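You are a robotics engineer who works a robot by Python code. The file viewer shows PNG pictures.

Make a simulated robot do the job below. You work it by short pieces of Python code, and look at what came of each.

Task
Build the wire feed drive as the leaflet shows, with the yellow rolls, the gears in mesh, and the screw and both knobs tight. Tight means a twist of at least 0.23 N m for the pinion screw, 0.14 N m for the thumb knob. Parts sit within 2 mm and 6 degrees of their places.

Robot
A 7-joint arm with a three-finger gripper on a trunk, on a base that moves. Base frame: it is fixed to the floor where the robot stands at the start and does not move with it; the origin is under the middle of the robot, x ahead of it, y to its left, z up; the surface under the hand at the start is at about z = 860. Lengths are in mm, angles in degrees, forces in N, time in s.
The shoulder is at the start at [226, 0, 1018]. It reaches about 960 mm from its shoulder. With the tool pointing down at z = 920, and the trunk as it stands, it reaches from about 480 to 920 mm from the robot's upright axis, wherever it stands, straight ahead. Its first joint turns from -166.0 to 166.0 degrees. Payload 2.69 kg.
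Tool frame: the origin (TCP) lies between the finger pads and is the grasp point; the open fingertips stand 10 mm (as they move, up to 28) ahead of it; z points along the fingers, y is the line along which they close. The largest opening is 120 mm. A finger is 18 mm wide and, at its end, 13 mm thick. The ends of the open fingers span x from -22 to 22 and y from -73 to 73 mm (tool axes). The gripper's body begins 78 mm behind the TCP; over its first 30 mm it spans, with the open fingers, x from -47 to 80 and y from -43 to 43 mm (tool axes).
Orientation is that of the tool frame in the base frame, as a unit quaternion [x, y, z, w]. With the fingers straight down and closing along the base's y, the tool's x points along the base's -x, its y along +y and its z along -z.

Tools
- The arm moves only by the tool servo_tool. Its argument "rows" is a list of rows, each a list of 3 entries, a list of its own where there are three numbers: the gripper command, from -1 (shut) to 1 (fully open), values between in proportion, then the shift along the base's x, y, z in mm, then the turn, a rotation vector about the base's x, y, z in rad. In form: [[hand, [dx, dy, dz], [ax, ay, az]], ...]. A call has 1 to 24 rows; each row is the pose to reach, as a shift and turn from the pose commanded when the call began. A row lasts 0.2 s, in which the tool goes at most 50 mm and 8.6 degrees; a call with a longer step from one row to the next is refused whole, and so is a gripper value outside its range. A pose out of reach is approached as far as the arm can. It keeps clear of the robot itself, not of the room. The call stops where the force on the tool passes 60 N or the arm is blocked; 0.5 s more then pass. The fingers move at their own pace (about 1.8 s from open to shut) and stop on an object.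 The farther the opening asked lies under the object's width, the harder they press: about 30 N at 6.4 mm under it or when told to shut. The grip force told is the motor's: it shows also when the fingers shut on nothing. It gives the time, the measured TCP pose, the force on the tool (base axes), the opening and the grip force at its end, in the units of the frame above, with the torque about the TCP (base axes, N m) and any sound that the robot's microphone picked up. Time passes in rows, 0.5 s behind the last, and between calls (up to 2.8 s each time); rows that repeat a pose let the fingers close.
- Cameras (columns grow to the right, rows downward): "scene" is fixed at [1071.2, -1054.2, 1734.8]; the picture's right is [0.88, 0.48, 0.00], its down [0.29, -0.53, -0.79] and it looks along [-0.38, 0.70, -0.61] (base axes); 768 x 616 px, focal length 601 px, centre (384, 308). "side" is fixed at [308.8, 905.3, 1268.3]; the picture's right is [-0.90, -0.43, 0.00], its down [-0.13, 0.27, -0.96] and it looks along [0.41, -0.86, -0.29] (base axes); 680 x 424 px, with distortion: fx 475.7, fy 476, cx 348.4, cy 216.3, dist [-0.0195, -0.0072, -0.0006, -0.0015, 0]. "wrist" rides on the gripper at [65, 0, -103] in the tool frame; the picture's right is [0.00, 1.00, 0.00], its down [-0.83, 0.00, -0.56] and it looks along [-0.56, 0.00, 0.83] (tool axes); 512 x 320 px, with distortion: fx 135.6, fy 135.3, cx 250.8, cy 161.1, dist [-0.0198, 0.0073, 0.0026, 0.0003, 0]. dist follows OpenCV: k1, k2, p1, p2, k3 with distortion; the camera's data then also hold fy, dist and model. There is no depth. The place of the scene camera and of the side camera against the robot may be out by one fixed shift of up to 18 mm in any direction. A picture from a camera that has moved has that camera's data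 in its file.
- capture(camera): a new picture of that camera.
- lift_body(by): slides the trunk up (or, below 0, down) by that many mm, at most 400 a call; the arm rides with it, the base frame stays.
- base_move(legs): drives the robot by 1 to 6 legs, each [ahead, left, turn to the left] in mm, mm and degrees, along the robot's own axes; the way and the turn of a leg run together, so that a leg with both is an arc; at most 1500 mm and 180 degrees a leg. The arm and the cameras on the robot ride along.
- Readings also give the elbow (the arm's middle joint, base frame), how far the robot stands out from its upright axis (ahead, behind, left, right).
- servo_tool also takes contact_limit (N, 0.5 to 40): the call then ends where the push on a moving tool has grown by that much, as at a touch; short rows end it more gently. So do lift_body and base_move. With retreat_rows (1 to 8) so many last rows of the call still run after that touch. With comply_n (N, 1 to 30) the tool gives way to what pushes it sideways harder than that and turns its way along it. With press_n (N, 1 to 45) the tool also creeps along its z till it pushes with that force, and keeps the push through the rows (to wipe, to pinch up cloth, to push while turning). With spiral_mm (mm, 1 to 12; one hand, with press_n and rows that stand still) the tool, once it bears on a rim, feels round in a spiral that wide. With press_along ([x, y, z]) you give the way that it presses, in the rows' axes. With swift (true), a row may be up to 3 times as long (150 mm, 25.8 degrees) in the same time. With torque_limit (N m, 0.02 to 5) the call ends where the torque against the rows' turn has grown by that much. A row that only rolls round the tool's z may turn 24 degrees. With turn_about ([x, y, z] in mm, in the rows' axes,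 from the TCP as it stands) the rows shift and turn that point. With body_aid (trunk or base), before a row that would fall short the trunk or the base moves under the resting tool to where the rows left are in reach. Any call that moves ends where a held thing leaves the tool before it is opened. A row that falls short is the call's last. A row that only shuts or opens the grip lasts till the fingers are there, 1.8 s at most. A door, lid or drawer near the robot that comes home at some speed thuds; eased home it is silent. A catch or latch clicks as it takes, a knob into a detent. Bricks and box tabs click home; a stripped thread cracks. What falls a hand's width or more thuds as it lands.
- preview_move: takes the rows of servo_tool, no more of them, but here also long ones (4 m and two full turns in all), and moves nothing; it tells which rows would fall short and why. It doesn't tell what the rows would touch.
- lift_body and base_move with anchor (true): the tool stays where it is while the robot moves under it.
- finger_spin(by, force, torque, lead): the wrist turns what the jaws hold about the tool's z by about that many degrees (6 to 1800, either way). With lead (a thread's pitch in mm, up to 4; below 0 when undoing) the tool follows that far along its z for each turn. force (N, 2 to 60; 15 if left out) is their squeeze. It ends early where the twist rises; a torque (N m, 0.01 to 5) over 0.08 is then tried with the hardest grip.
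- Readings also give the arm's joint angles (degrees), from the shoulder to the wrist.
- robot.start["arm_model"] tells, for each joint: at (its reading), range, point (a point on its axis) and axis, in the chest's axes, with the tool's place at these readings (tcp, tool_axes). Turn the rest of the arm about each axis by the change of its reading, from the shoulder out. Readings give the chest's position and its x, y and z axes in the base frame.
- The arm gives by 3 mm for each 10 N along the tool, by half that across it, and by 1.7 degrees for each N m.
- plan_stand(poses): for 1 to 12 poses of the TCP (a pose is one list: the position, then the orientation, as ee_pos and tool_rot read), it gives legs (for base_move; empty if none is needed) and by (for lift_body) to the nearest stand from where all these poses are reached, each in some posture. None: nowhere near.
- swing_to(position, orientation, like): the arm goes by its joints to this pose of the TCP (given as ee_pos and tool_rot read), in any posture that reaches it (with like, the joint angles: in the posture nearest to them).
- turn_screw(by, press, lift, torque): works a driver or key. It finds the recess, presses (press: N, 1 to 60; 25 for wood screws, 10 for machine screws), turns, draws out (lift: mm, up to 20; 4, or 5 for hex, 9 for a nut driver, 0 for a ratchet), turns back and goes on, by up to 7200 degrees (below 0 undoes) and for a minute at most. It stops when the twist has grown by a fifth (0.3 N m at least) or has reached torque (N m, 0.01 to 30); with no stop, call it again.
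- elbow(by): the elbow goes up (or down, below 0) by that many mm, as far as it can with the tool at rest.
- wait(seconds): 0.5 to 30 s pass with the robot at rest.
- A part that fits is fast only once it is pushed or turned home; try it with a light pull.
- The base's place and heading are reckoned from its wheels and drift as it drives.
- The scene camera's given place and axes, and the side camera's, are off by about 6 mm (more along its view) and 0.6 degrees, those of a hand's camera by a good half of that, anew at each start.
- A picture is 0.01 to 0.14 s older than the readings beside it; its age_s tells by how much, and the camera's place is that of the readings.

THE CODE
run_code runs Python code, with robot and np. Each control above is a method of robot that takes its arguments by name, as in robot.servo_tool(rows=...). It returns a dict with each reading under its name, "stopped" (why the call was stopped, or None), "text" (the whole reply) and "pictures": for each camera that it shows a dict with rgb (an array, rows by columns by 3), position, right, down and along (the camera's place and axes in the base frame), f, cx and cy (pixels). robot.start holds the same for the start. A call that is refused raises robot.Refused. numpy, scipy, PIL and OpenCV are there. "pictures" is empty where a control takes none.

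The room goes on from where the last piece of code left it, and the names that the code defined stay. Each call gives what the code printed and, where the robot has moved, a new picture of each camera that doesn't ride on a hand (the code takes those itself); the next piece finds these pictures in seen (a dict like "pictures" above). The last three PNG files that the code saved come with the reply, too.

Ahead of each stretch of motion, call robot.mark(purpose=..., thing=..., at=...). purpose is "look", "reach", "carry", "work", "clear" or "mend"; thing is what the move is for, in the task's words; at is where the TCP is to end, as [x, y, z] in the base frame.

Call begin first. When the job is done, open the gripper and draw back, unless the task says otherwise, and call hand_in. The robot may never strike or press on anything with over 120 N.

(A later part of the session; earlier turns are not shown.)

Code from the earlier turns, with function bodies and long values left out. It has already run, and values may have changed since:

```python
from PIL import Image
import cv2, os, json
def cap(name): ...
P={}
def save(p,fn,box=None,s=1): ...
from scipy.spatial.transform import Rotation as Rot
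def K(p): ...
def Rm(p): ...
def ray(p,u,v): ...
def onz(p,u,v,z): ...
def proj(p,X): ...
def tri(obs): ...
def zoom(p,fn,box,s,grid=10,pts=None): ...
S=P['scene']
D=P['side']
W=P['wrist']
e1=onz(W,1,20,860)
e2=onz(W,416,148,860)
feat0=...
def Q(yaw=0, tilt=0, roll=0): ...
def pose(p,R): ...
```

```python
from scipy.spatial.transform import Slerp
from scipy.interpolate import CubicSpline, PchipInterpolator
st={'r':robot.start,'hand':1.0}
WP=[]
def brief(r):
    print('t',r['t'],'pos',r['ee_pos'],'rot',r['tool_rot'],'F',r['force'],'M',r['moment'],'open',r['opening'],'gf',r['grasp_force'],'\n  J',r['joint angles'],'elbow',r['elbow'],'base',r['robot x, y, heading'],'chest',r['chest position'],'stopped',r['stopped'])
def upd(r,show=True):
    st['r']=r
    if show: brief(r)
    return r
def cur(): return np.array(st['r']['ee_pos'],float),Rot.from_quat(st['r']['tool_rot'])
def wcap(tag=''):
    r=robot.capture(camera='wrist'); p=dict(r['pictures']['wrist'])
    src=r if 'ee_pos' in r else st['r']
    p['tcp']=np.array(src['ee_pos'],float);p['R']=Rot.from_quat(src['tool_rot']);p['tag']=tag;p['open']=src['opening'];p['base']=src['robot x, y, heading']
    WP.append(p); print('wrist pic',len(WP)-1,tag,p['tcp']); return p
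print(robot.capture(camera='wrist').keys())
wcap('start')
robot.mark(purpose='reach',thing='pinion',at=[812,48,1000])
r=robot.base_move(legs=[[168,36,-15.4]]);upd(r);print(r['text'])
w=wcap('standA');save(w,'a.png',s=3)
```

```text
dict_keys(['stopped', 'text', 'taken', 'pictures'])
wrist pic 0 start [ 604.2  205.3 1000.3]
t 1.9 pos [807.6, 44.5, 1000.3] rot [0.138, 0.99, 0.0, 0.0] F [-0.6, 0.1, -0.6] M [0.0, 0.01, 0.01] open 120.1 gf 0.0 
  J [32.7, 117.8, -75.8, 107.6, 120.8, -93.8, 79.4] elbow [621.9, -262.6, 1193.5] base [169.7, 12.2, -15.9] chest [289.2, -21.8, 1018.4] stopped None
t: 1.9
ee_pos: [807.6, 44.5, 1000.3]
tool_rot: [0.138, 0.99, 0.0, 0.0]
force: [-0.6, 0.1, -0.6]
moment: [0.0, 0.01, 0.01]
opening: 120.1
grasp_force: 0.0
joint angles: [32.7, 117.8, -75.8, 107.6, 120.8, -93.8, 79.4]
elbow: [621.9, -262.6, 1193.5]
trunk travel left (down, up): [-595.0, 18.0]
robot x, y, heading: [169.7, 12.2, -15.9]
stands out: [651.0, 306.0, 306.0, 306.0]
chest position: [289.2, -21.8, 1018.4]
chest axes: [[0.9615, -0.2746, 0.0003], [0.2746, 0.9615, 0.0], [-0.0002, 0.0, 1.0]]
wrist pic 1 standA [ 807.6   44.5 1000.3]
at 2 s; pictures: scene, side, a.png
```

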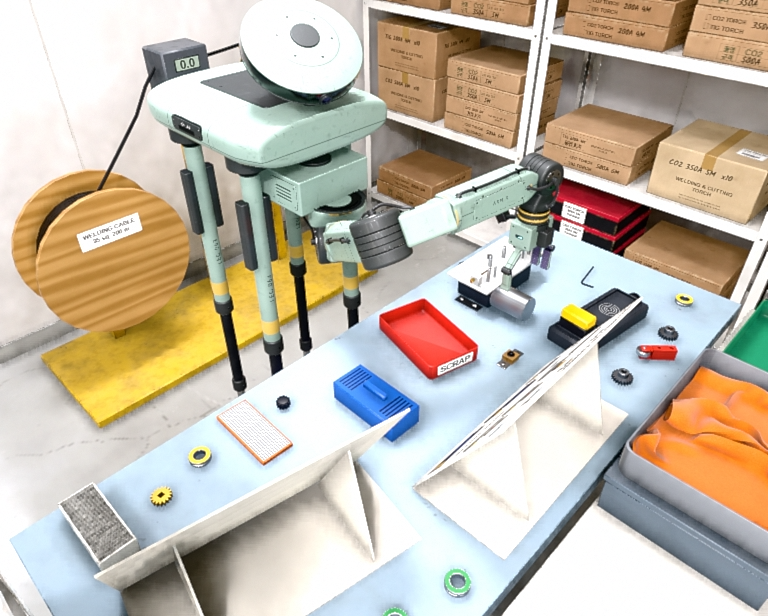

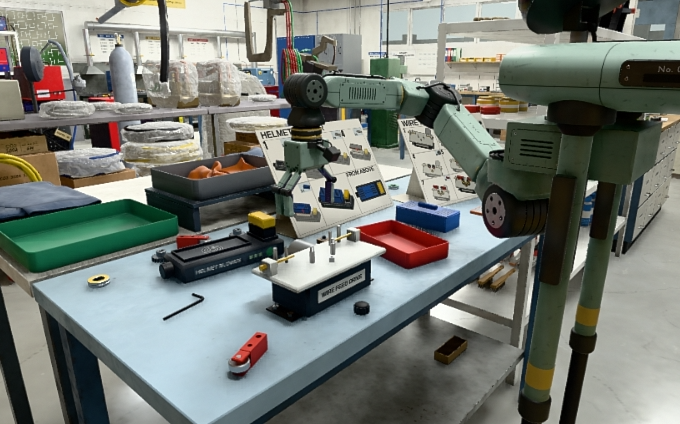

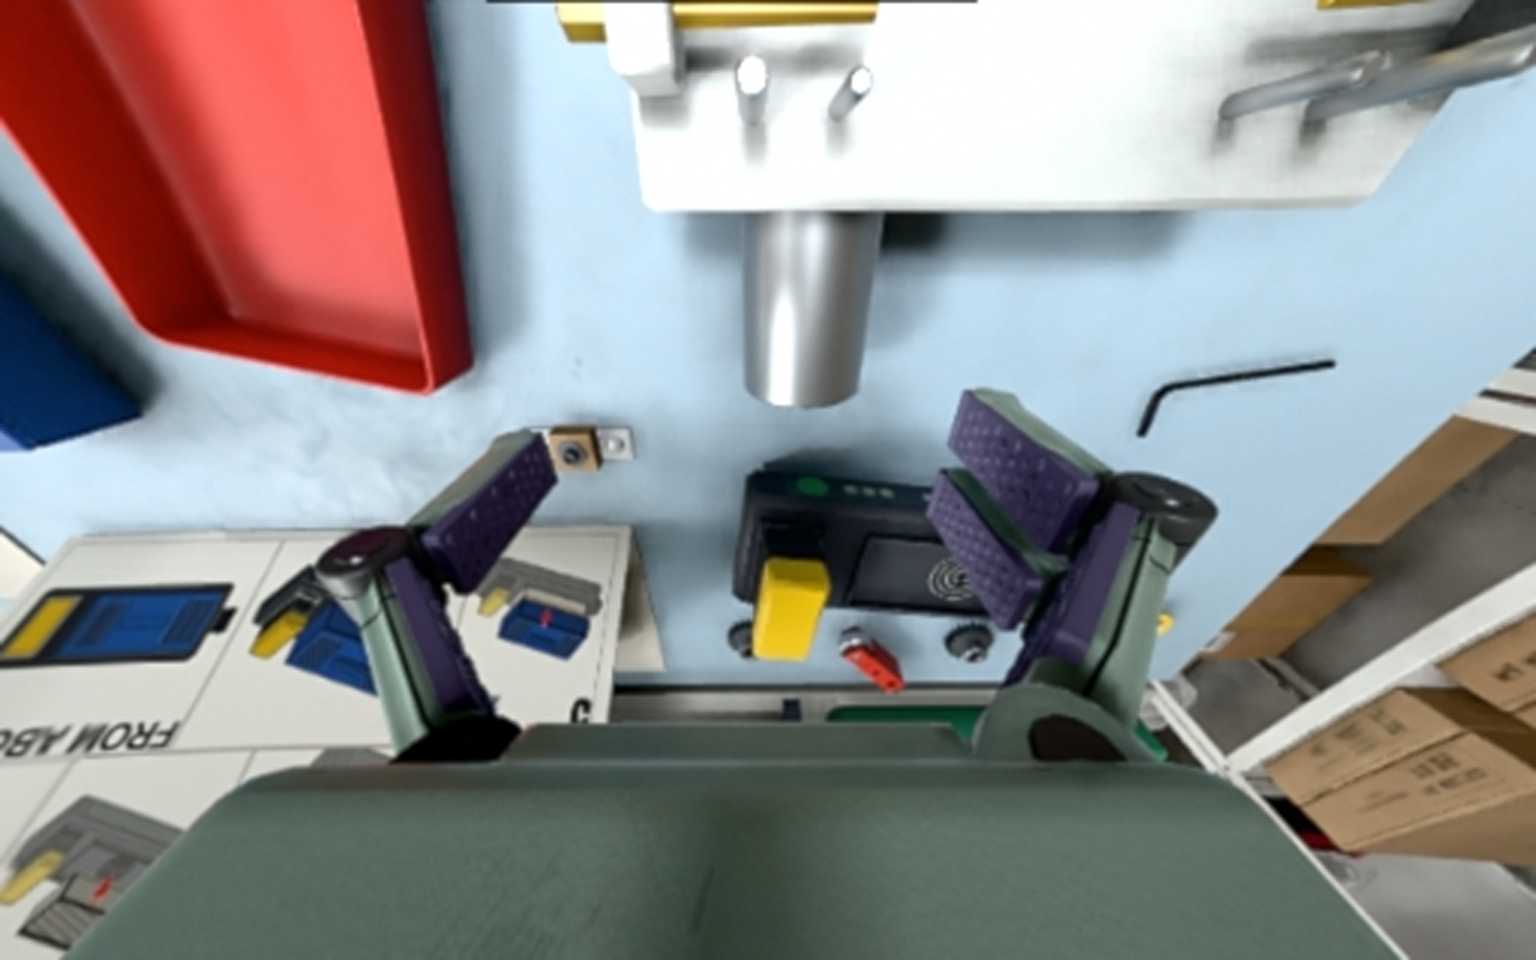

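```python
def mkrows(wps,hand=None,v=40.,w=7.,start=None,ease=True,nmin=2,hand_at=0.0):
    """smooth path through waypoints [(pos,R),...]; rows relative to start pose"""
    p0,R0=start if start is not None else cur()
    ps=[p0]+[np.array(a,float) for a,b in wps]; Rs=[R0]
    for a,b in wps: Rs.append(b if b is not None else Rs[-1])
    seg=[max(np.linalg.norm(ps[i+1]-ps[i])/v,np.degrees((Rs[i+1]*Rs[i].inv()).magnitude())/w,1e-3) for i in range(len(wps))]
    t=np.r_[0,np.cumsum(seg)]
    f=PchipInterpolator(t,np.array(ps)); sl=Slerp(t,Rot.concatenate(Rs))
    tt=np.linspace(0,t[-1],600); pp=f(tt); RR=sl(tt)
    dc=np.maximum(np.linalg.norm(np.diff(pp,axis=0),axis=1)/v,np.degrees((RR[1:]*RR[:-1].inv()).magnitude())/w)
    c=np.r_[0,np.cumsum(dc+1e-9)]
    n=nmin
    while True:
        i=np.arange(n); sp=np.minimum(1,np.minimum((i+1)/2.5,(n-i)/3.0)) if ease else np.ones(n)
        if sp.sum()>=c[-1]: break
        n+=1
    ts=np.clip(np.interp(np.cumsum(sp)/sp.sum()*c[-1],c,tt),0,t[-1])
    h=st['hand'] if hand is None else hand
    return [[float(h if k>=hand_at*n else st['hand']),[float(x) for x in f(a)-p0],[float(x) for x in (sl(a)*R0.inv()).as_rotvec()]] for k,a in enumerate(ts)]
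def H(mm): return mm/60.-1
def servo(rows,show=True,**kw):
    r=robot.servo_tool(rows=rows,**kw); st['hand']=rows[-1][0]; upd(r,show)
    ex=[l for l in r['text'].split('\n') if l.split(':')[0] not in ('t','ee_pos','tool_rot','force','moment','opening','grasp_force','joint angles','elbow','trunk travel left (down, up)','robot x, y, heading','stands out','chest position','chest axes')]
    if ex: print('  >>',' | '.join(ex))
    return r
def go(wps,hand=None,v=40.,w=7.,start=None,hand_at=0.0,ease=True,**kw):
    start=start or st.get('cmd') or cur()
    rows=mkrows(wps,hand,v,w,start,hand_at=hand_at,ease=ease)
    endp=start[0]+np.array(rows[-1][1]); endR=Rot.from_rotvec(rows[-1][2])*start[1]
    while rows:
        ch,rows=rows[:24],rows[24:]
        r=servo(ch,**kw)
        if r['stopped']: st['cmd']=None; return r
        dp=np.array(ch[-1][1]);dR=Rot.from_rotvec(ch[-1][2])
        rows=[[h,[float(x) for x in np.array(a)-dp],[float(x) for x in (Rot.from_rotvec(b)*dR.inv()).as_rotvec()]] for h,a,b in rows]
    st['cmd']=(endp,endR)
    return r
def prev(wps):
    p0,R0=cur()
    print(robot.preview_move(rows=[[st['hand'],[float(x) for x in np.array(a)-p0],[float(x) for x in (b*R0.inv()).as_rotvec()]] for a,b in wps])['text'])
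SD1=seen['side'];SC1=seen['scene']
prev([([720,-270,1030],Q(-21,18)),([625,-575,1055],Q(-27,38)),([555,-712,1055],Q(-27,38)),([435,-695,950],Q(-27,0)),([432,-695,875],Q(-27,0))])
robot.mark(purpose='look',thing='leaflet',at=[625,-575,1055])
r=go([([625,-575,1055],Q(-27,38))],v=45)
w=wcap('leaf1');save(w['rgb'][::-1,::-1].copy(),'a.png',s=3)
```

```text
every row is in reach
t 5.8 pos [624.3, -577.8, 1055.4] rot [0.219, 0.92, -0.073, 0.316] F [-0.1, -0.4, 0.1] M [0.0, 0.02, -0.01] open 120.1 gf 0.0 
  J [102.1, 86.3, -52.1, 98.2, 87.9, -90.4, 5.1] elbow [245.9, -379.8, 1020.6] base [170.1, 12.2, -15.9] chest [291.2, -21.2, 1019.5] stopped None
  >> joints allow a turn about the tool's z of: [170.0, -170.0]
wrist pic 2 leaf1 [ 624.3 -577.8 1055.4]
at 6 s; pictures: scene, side, a.png
```

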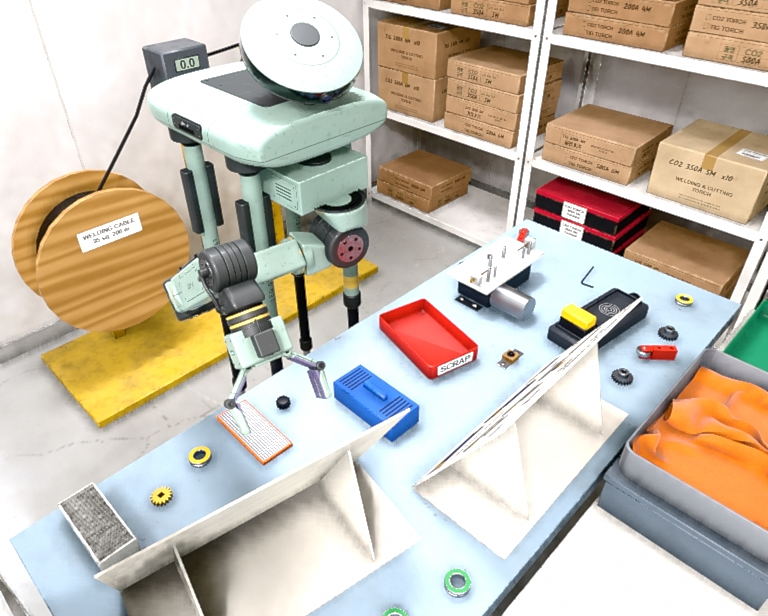

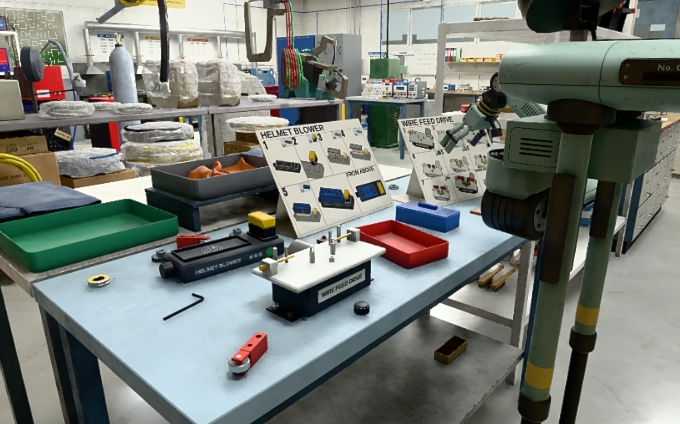

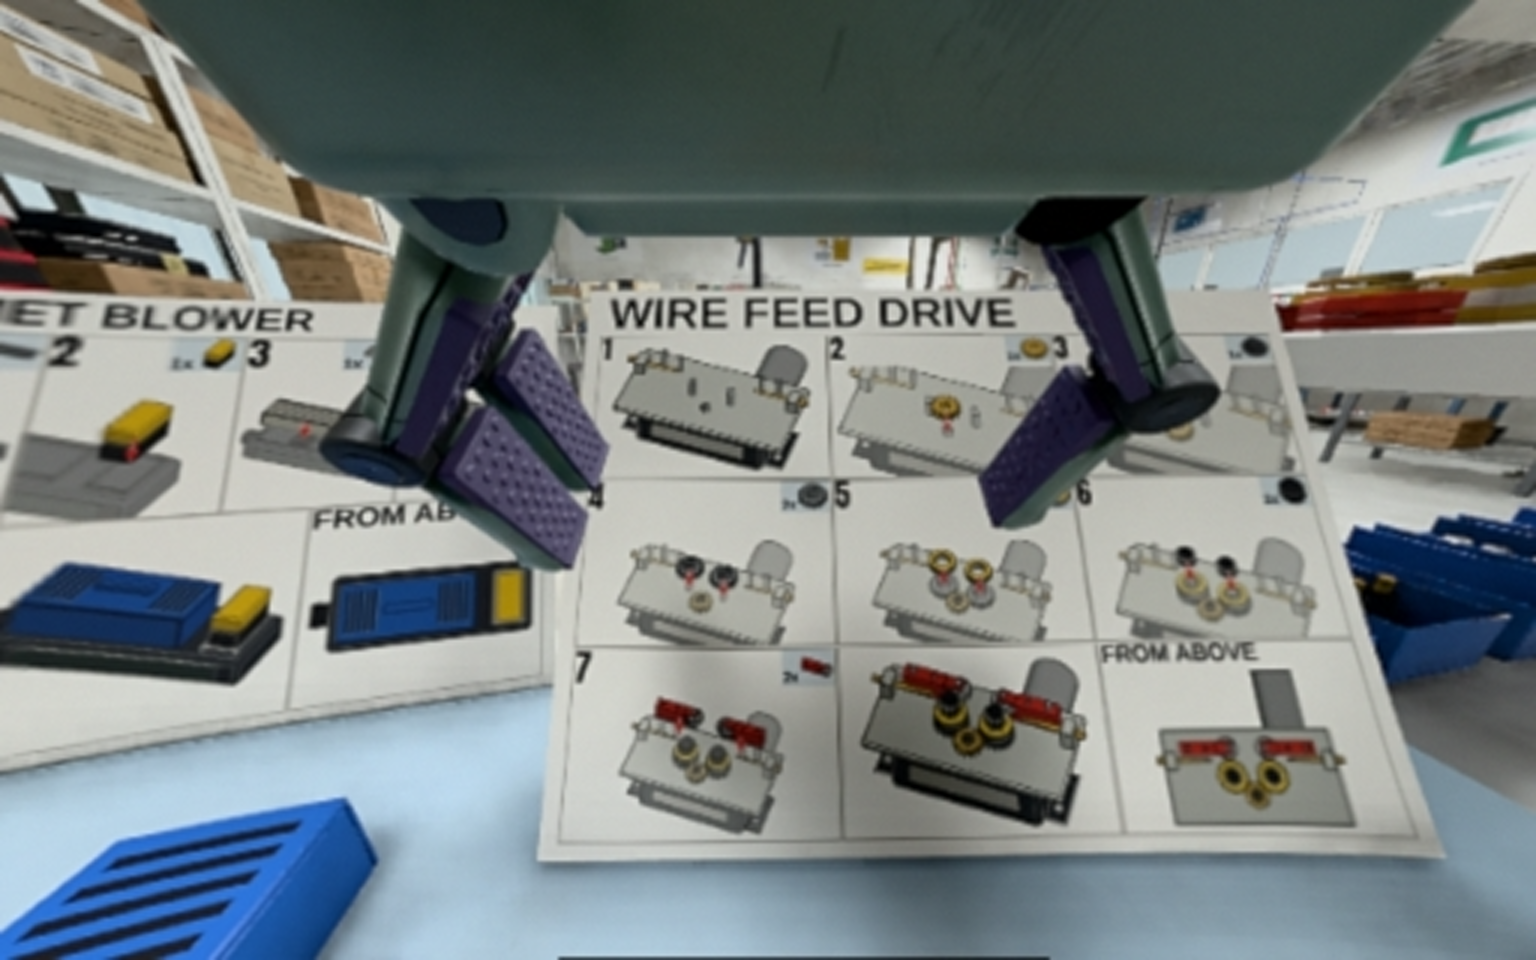

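```python
robot.mark(purpose='reach',thing='pinion',at=[535,-742,1040])
r=go([([535,-742,1040],Q(-27,32))],v=45)
w=wcap('leaf2');a=w['rgb'][::-1,::-1].copy();save(a,'a.png',s=3)
zoom(a,'b.png',(120,80,340,270),7,grid=0)
zoom(WP[2]['rgb'][::-1,::-1].copy(),'c.png',(180,100,380,290),7,grid=0)
```

```text
t 7.7 pos [534.9, -743.7, 1040.1] rot [0.225, 0.935, -0.063, 0.268] F [-0.2, 0.3, -0.8] M [0.01, 0.01, 0.01] open 120.1 gf 0.1 
  J [93.5, 94.2, -54.3, 53.3, 87.3, -93.0, -28.0] elbow [292.4, -396.3, 1064.9] base [170.1, 12.2, -16.0] chest [291.5, -21.7, 1018.3] stopped None
  >> joints allow a turn about the tool's z of: [200.0, -140.0]
wrist pic 3 leaf2 [ 534.9 -743.7 1040.1]
at 8 s; pictures: scene, side, a.png, b.png, c.png
```

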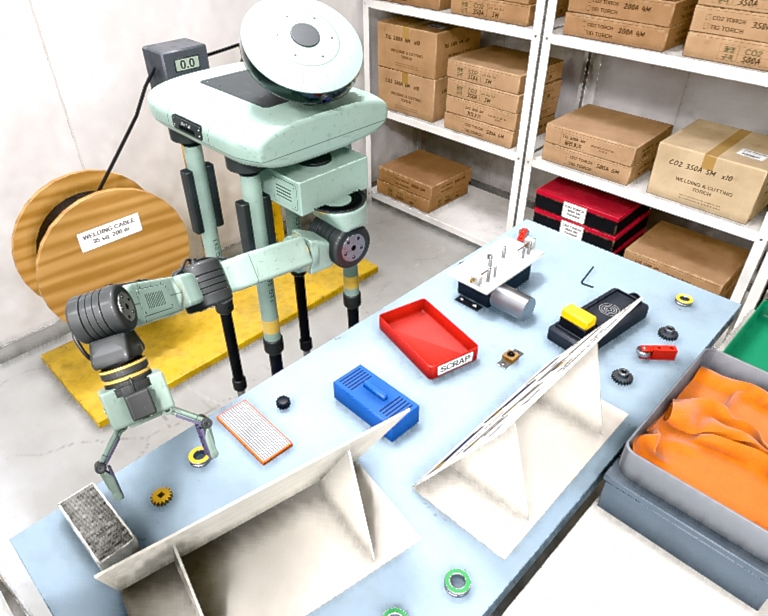

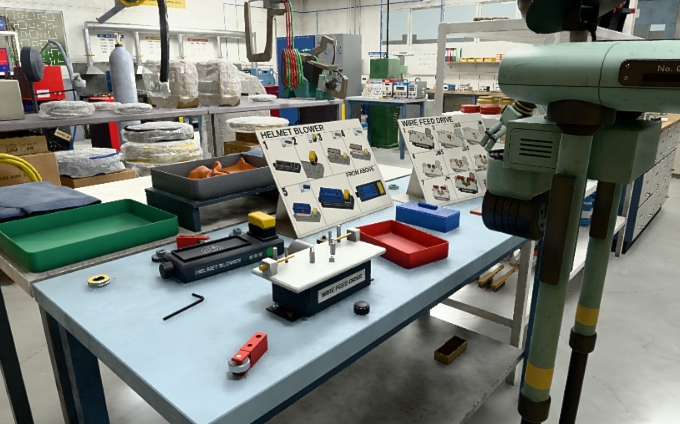

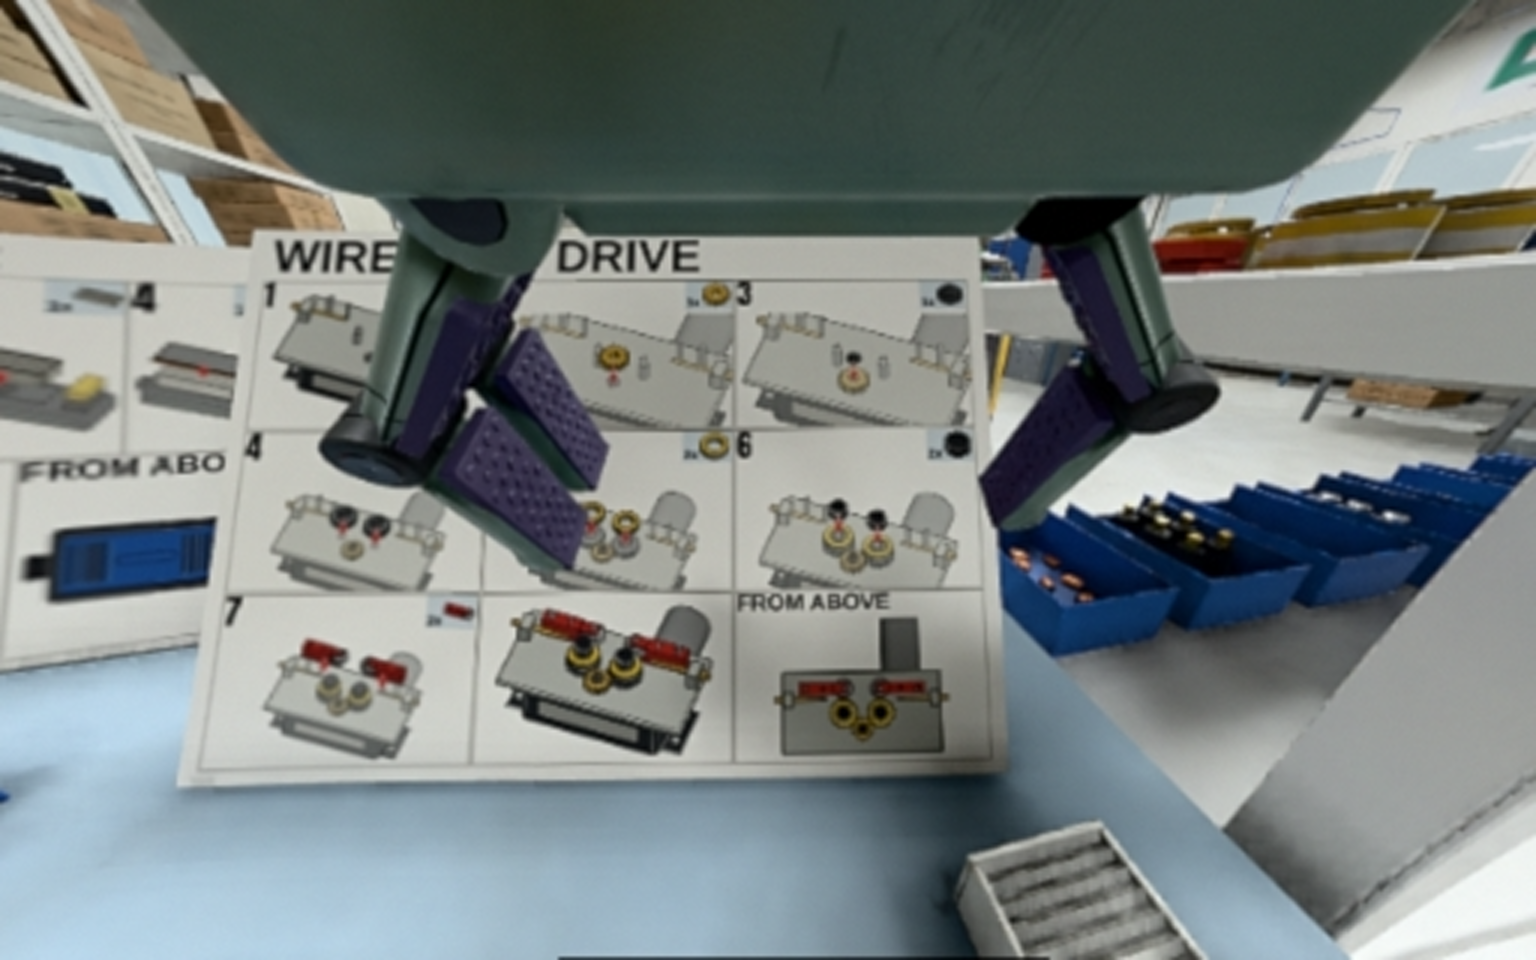

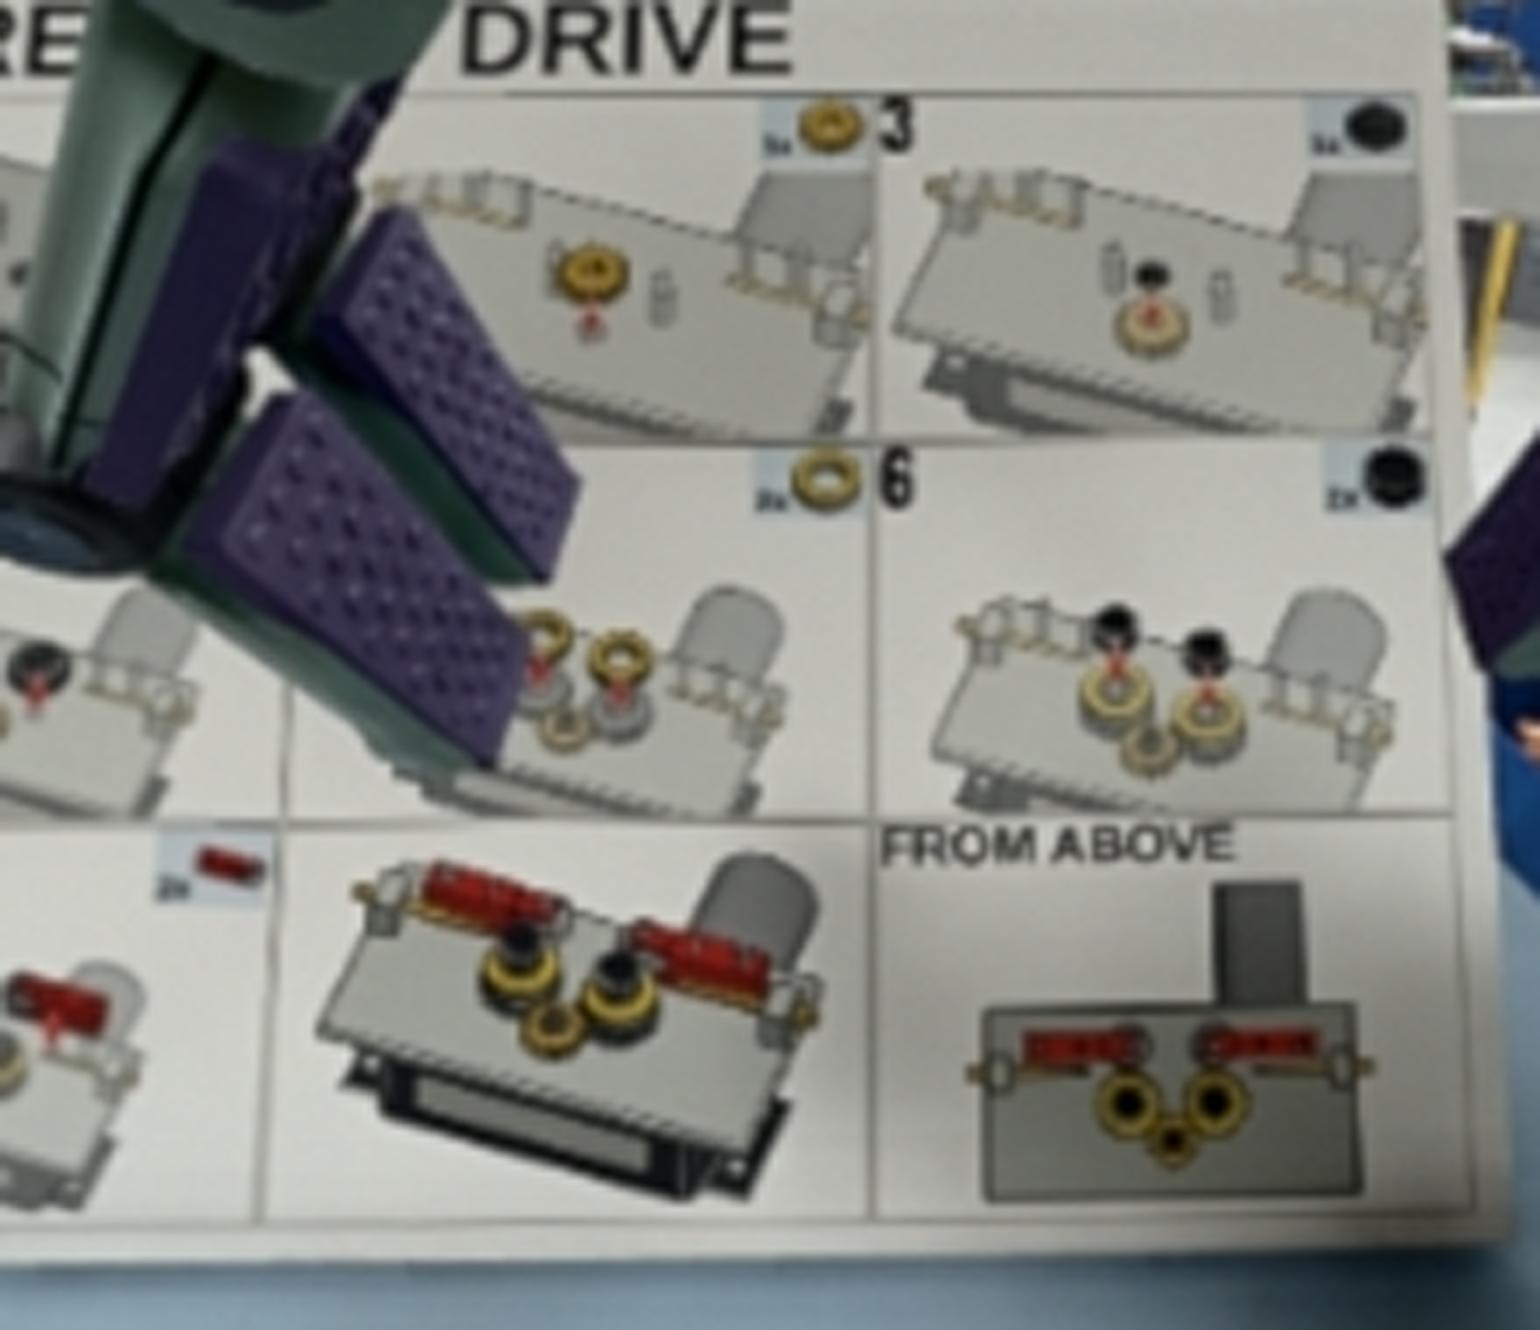

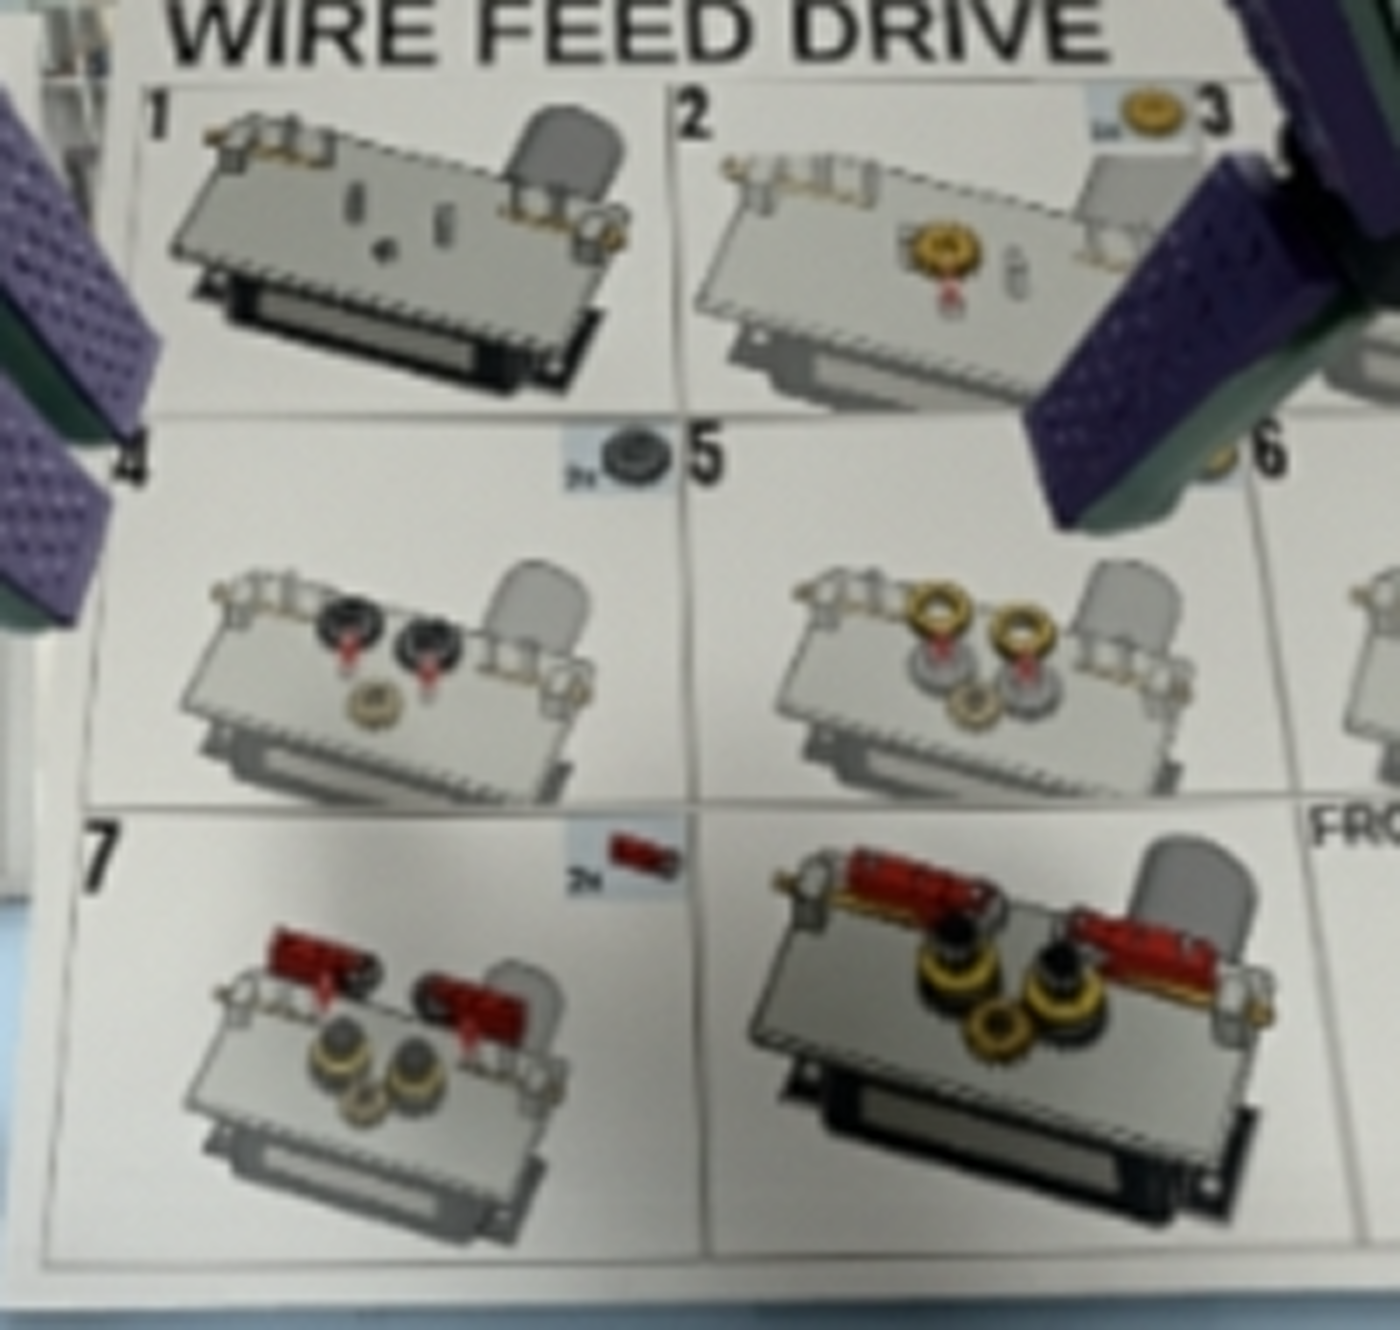

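```python
def ortho(p,c,z,half,res=0.1,yaw=0,hw=None):
    """top view on plane z about c; picture up = heading yaw, right = yaw-90"""
    hw=hw or half
    n=int(2*half/res);m=int(2*hw/res); a=np.radians(yaw); up=np.array([np.cos(a),np.sin(a)]); rt=np.array([np.sin(a),-np.cos(a)])
    jj,ii=np.meshgrid(np.arange(m),np.arange(n))
    XY=np.array(c[:2])+((jj-m/2+.5)*res)[...,None]*rt-((ii-n/2+.5)*res)[...,None]*up
    uv=pj(p,np.dstack([XY,np.full((n,m),z)]).reshape(-1,3)).reshape(n,m,2).astype(np.float32)
    return cv2.remap(p['rgb'],uv[...,0],uv[...,1],cv2.INTER_CUBIC)
def pj(p,X):
    X=np.array(X,float); c=(X-np.array(p['position']))@Rm(p).T
    x=c[...,0]/c[...,2];y=c[...,1]/c[...,2];k,d=K(p);r2=x*x+y*y;g=1+d[0]*r2+d[1]*r2*r2
    xd=x*g+2*d[2]*x*y+d[3]*(r2+2*x*x);yd=y*g+d[2]*(r2+2*y*y)+2*d[3]*x*y
    return np.stack([k[0,0]*xd+k[0,2],k[1,1]*yd+k[1,2]],-1)
def stretch(a):
    a=a.astype(float);lo,hi=np.percentile(a,0.2),np.percentile(a,99.8);return np.clip((a-lo)/(hi-lo)*255,0,255).astype(np.uint8)
SD2=seen['side'];SC2=seen['scene']
a=stretch(zoom(W,None,(214,169,238,193),25,grid=0));b=stretch(ortho(W,[698.3,161],930,15,0.05))
c=stretch(zoom(SD2,None,(320,246,344,270),25,grid=0));d=stretch(zoom(SC2,None,(478,245,502,269),25,grid=0))
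Image.fromarray(np.vstack([np.hstack([a,b]),np.hstack([c,d])])).save('a.png')
print(W['rgb'][174:188,219:233].mean(2).astype(int))
print(np.abs(W['rgb'].astype(int)-WP[0]['rgb']).mean())
zoom(SD2,'b.png',(245,215,395,300),10)
```

```text
[[163 161 155 155 153 150 147 152 152 143 139 140 142 141]
 [160 156 151 151 152 148 146 145 143 139 130 127 129 133]
 [157 153 147 145 149 143 134 111  93 114 116 102 104 110]
 [156 152 144 136 129 115  99  83  64  80  98  94  97 105]
 [156 152 143 119 101  91  87  81  62  63  79  86 100 106]
 [155 154 146 105  91  90  91  86  68  61  66  79 100 105]
 [156 154 141 103  96 100 108 108  93  70  65  72  98 113]
 [157 155 132 107 110 104  95 100 103  87  70  80 111 124]
 [160 158 142 124 112  71  37  42  75 104  89  97 130 142]
 [162 161 155 144 121  74  35  30  64 109 108 120 145 152]
 [163 163 159 159 143 112  92  93 107 126 141 153 158 161]
 [163 163 161 165 160 140 126 142 152 160 167 166 162 163]
 [162 161 161 164 167 167 165 174 171 170 171 167 167 167]
 [167 168 167 168 172 179 184 184 175 173 169 171 170 170]]
5.614772542317708
at 8 s; pictures: a.png, b.png
```

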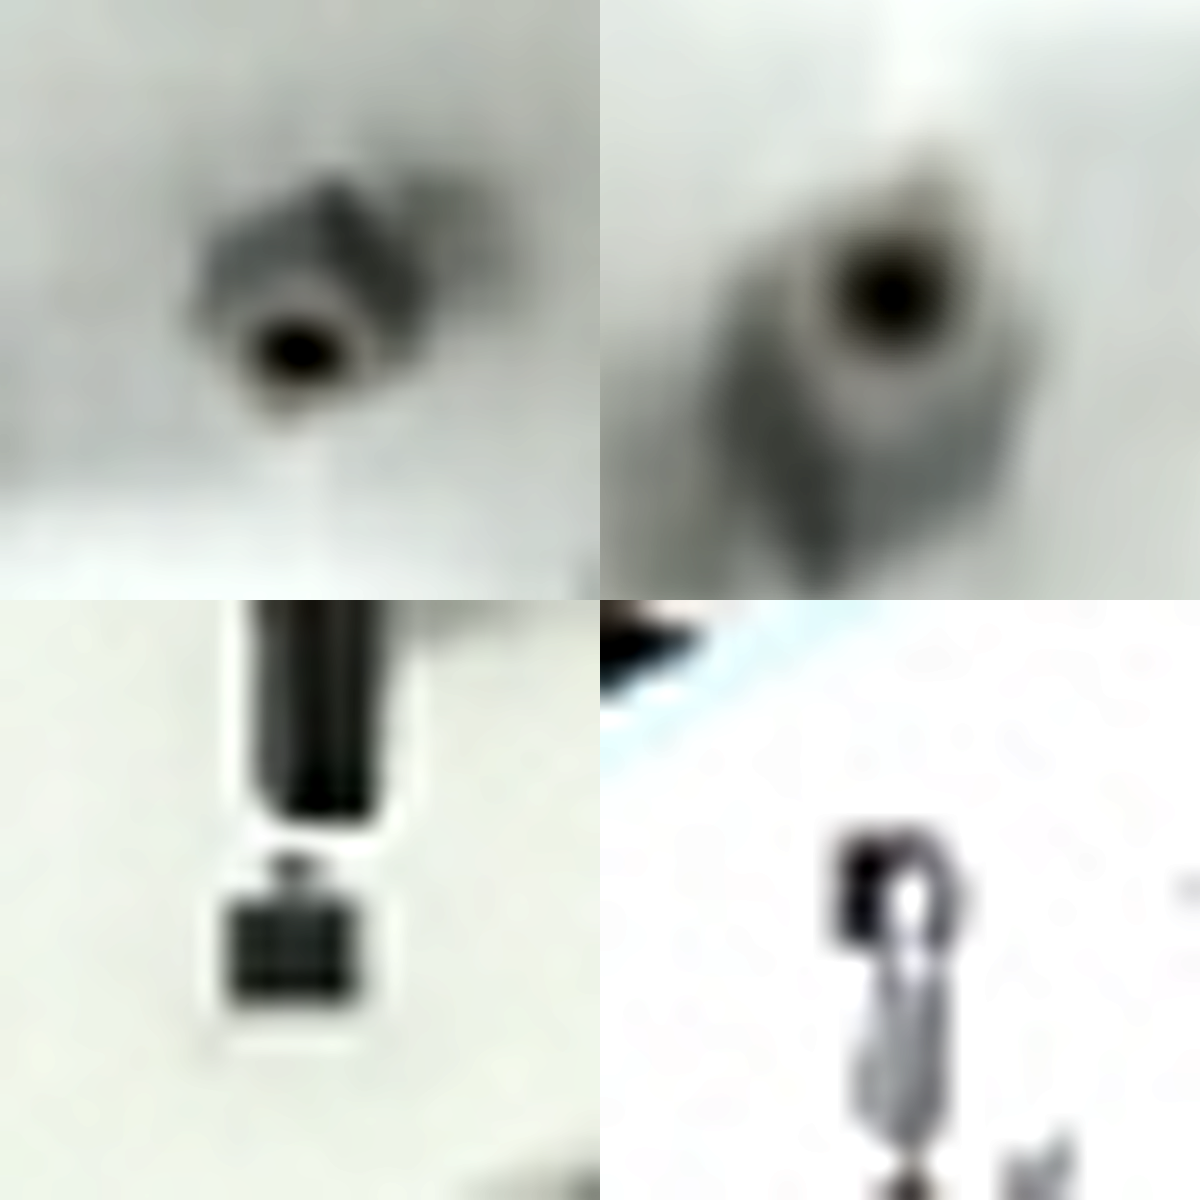

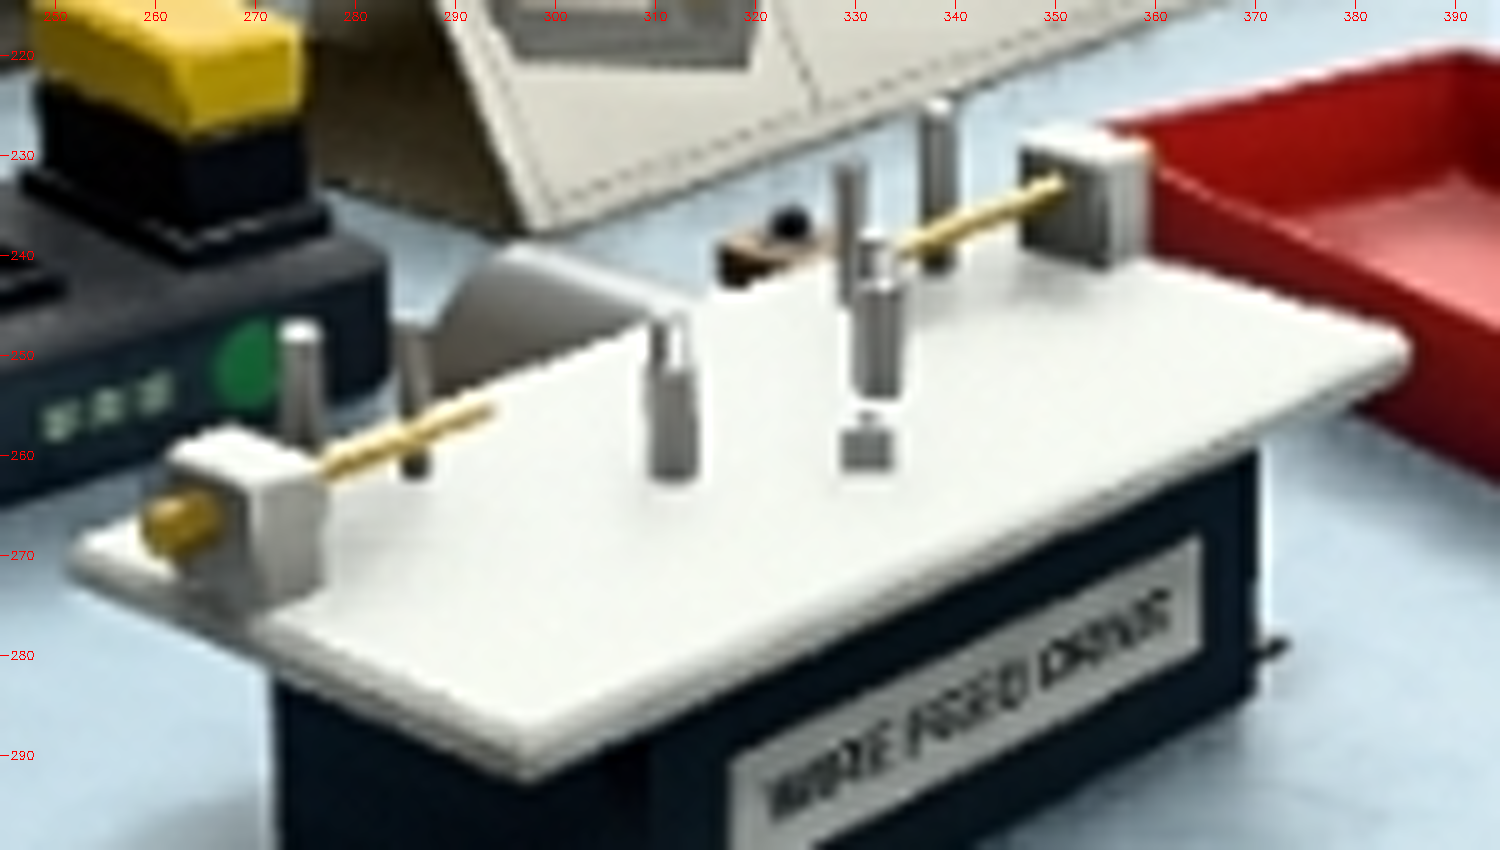

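```python
c=onz(SC2,160.5,494.3,870);print(c)
a=ortho(SC2,c,870,25,0.08)
c2=onz(SC2,199,454.5,872);print(c2)
b=ortho(SC2,c2,872,25,0.08)
Image.fromarray(np.hstack([a,b])).save('a.png')
# filter box corners seen by both scene and wrist
w=WP[3]
for (u,v),(us,vs) in (((967,858),(137,539)),((1098,821),(101,565))):
    print(onz(w,511-u/3+.33,319-v/3+.33,890),onz(SC2,us,vs,890))
for (u,v),(u2,v2) in (((178,787),(538,861)),((1009,772),(1446,857))):
    print(tri([(WP[3],511-u/3+.33,319-v/3+.33),(WP[2],511-u2/3+.33,319-v2/3+.33)]))
```

```text
[ 446.79 -697.92  870.  ]
[ 447.  -604.3  872. ]
[ 474.8  -796.42  890.  ] [ 489.06 -782.72  890.  ]
[ 458.37 -855.66  890.  ] [ 474.61 -838.79  890.  ]
(array([ 680.34, -478.51,  863.5 ]), [array([0., 0.]), array([ 0., -0.])])
(array([ 494.54, -856.39,  867.23]), [array([0.1, 0.4]), array([-0.5, -0.5])])
at 8 s; pictures: a.png
```

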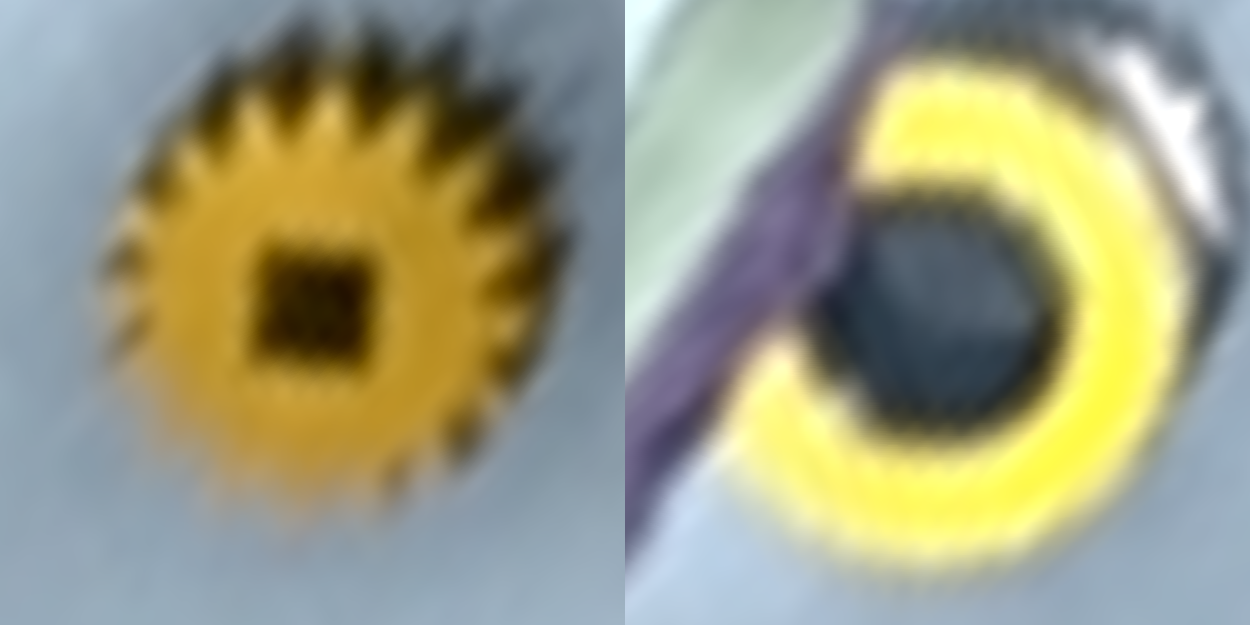

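```python
robot.mark(purpose='reach',thing='pinion',at=[432,-711,935])
r=go([([470,-722,1000],Q(-40,12)),([432,-711,935],Q(-48,0))],hand=H(56),v=35)
w=wcap('pinion pre');save(w,'a.png',s=3)
save(ortho(w,[432,-711],870,30,0.08),'b.png')
```

```text
t 9.7 pos [430.2, -711.6, 934.9] rot [0.408, 0.913, -0.001, 0.001] F [0.8, 0.1, -0.4] M [0.01, -0.02, -0.02] open 56.2 gf 0.1 
  J [94.4, 94.2, -68.3, 50.7, 79.1, -109.3, -12.5] elbow [293.7, -396.0, 1056.2] base [170.1, 12.2, -16.0] chest [291.4, -21.5, 1018.0] stopped None
  >> joints allow a turn about the tool's z of: [180.0, -160.0]
wrist pic 4 pinion pre [ 430.2 -711.6  934.9]
at 10 s; pictures: scene, side, a.png, b.png
```

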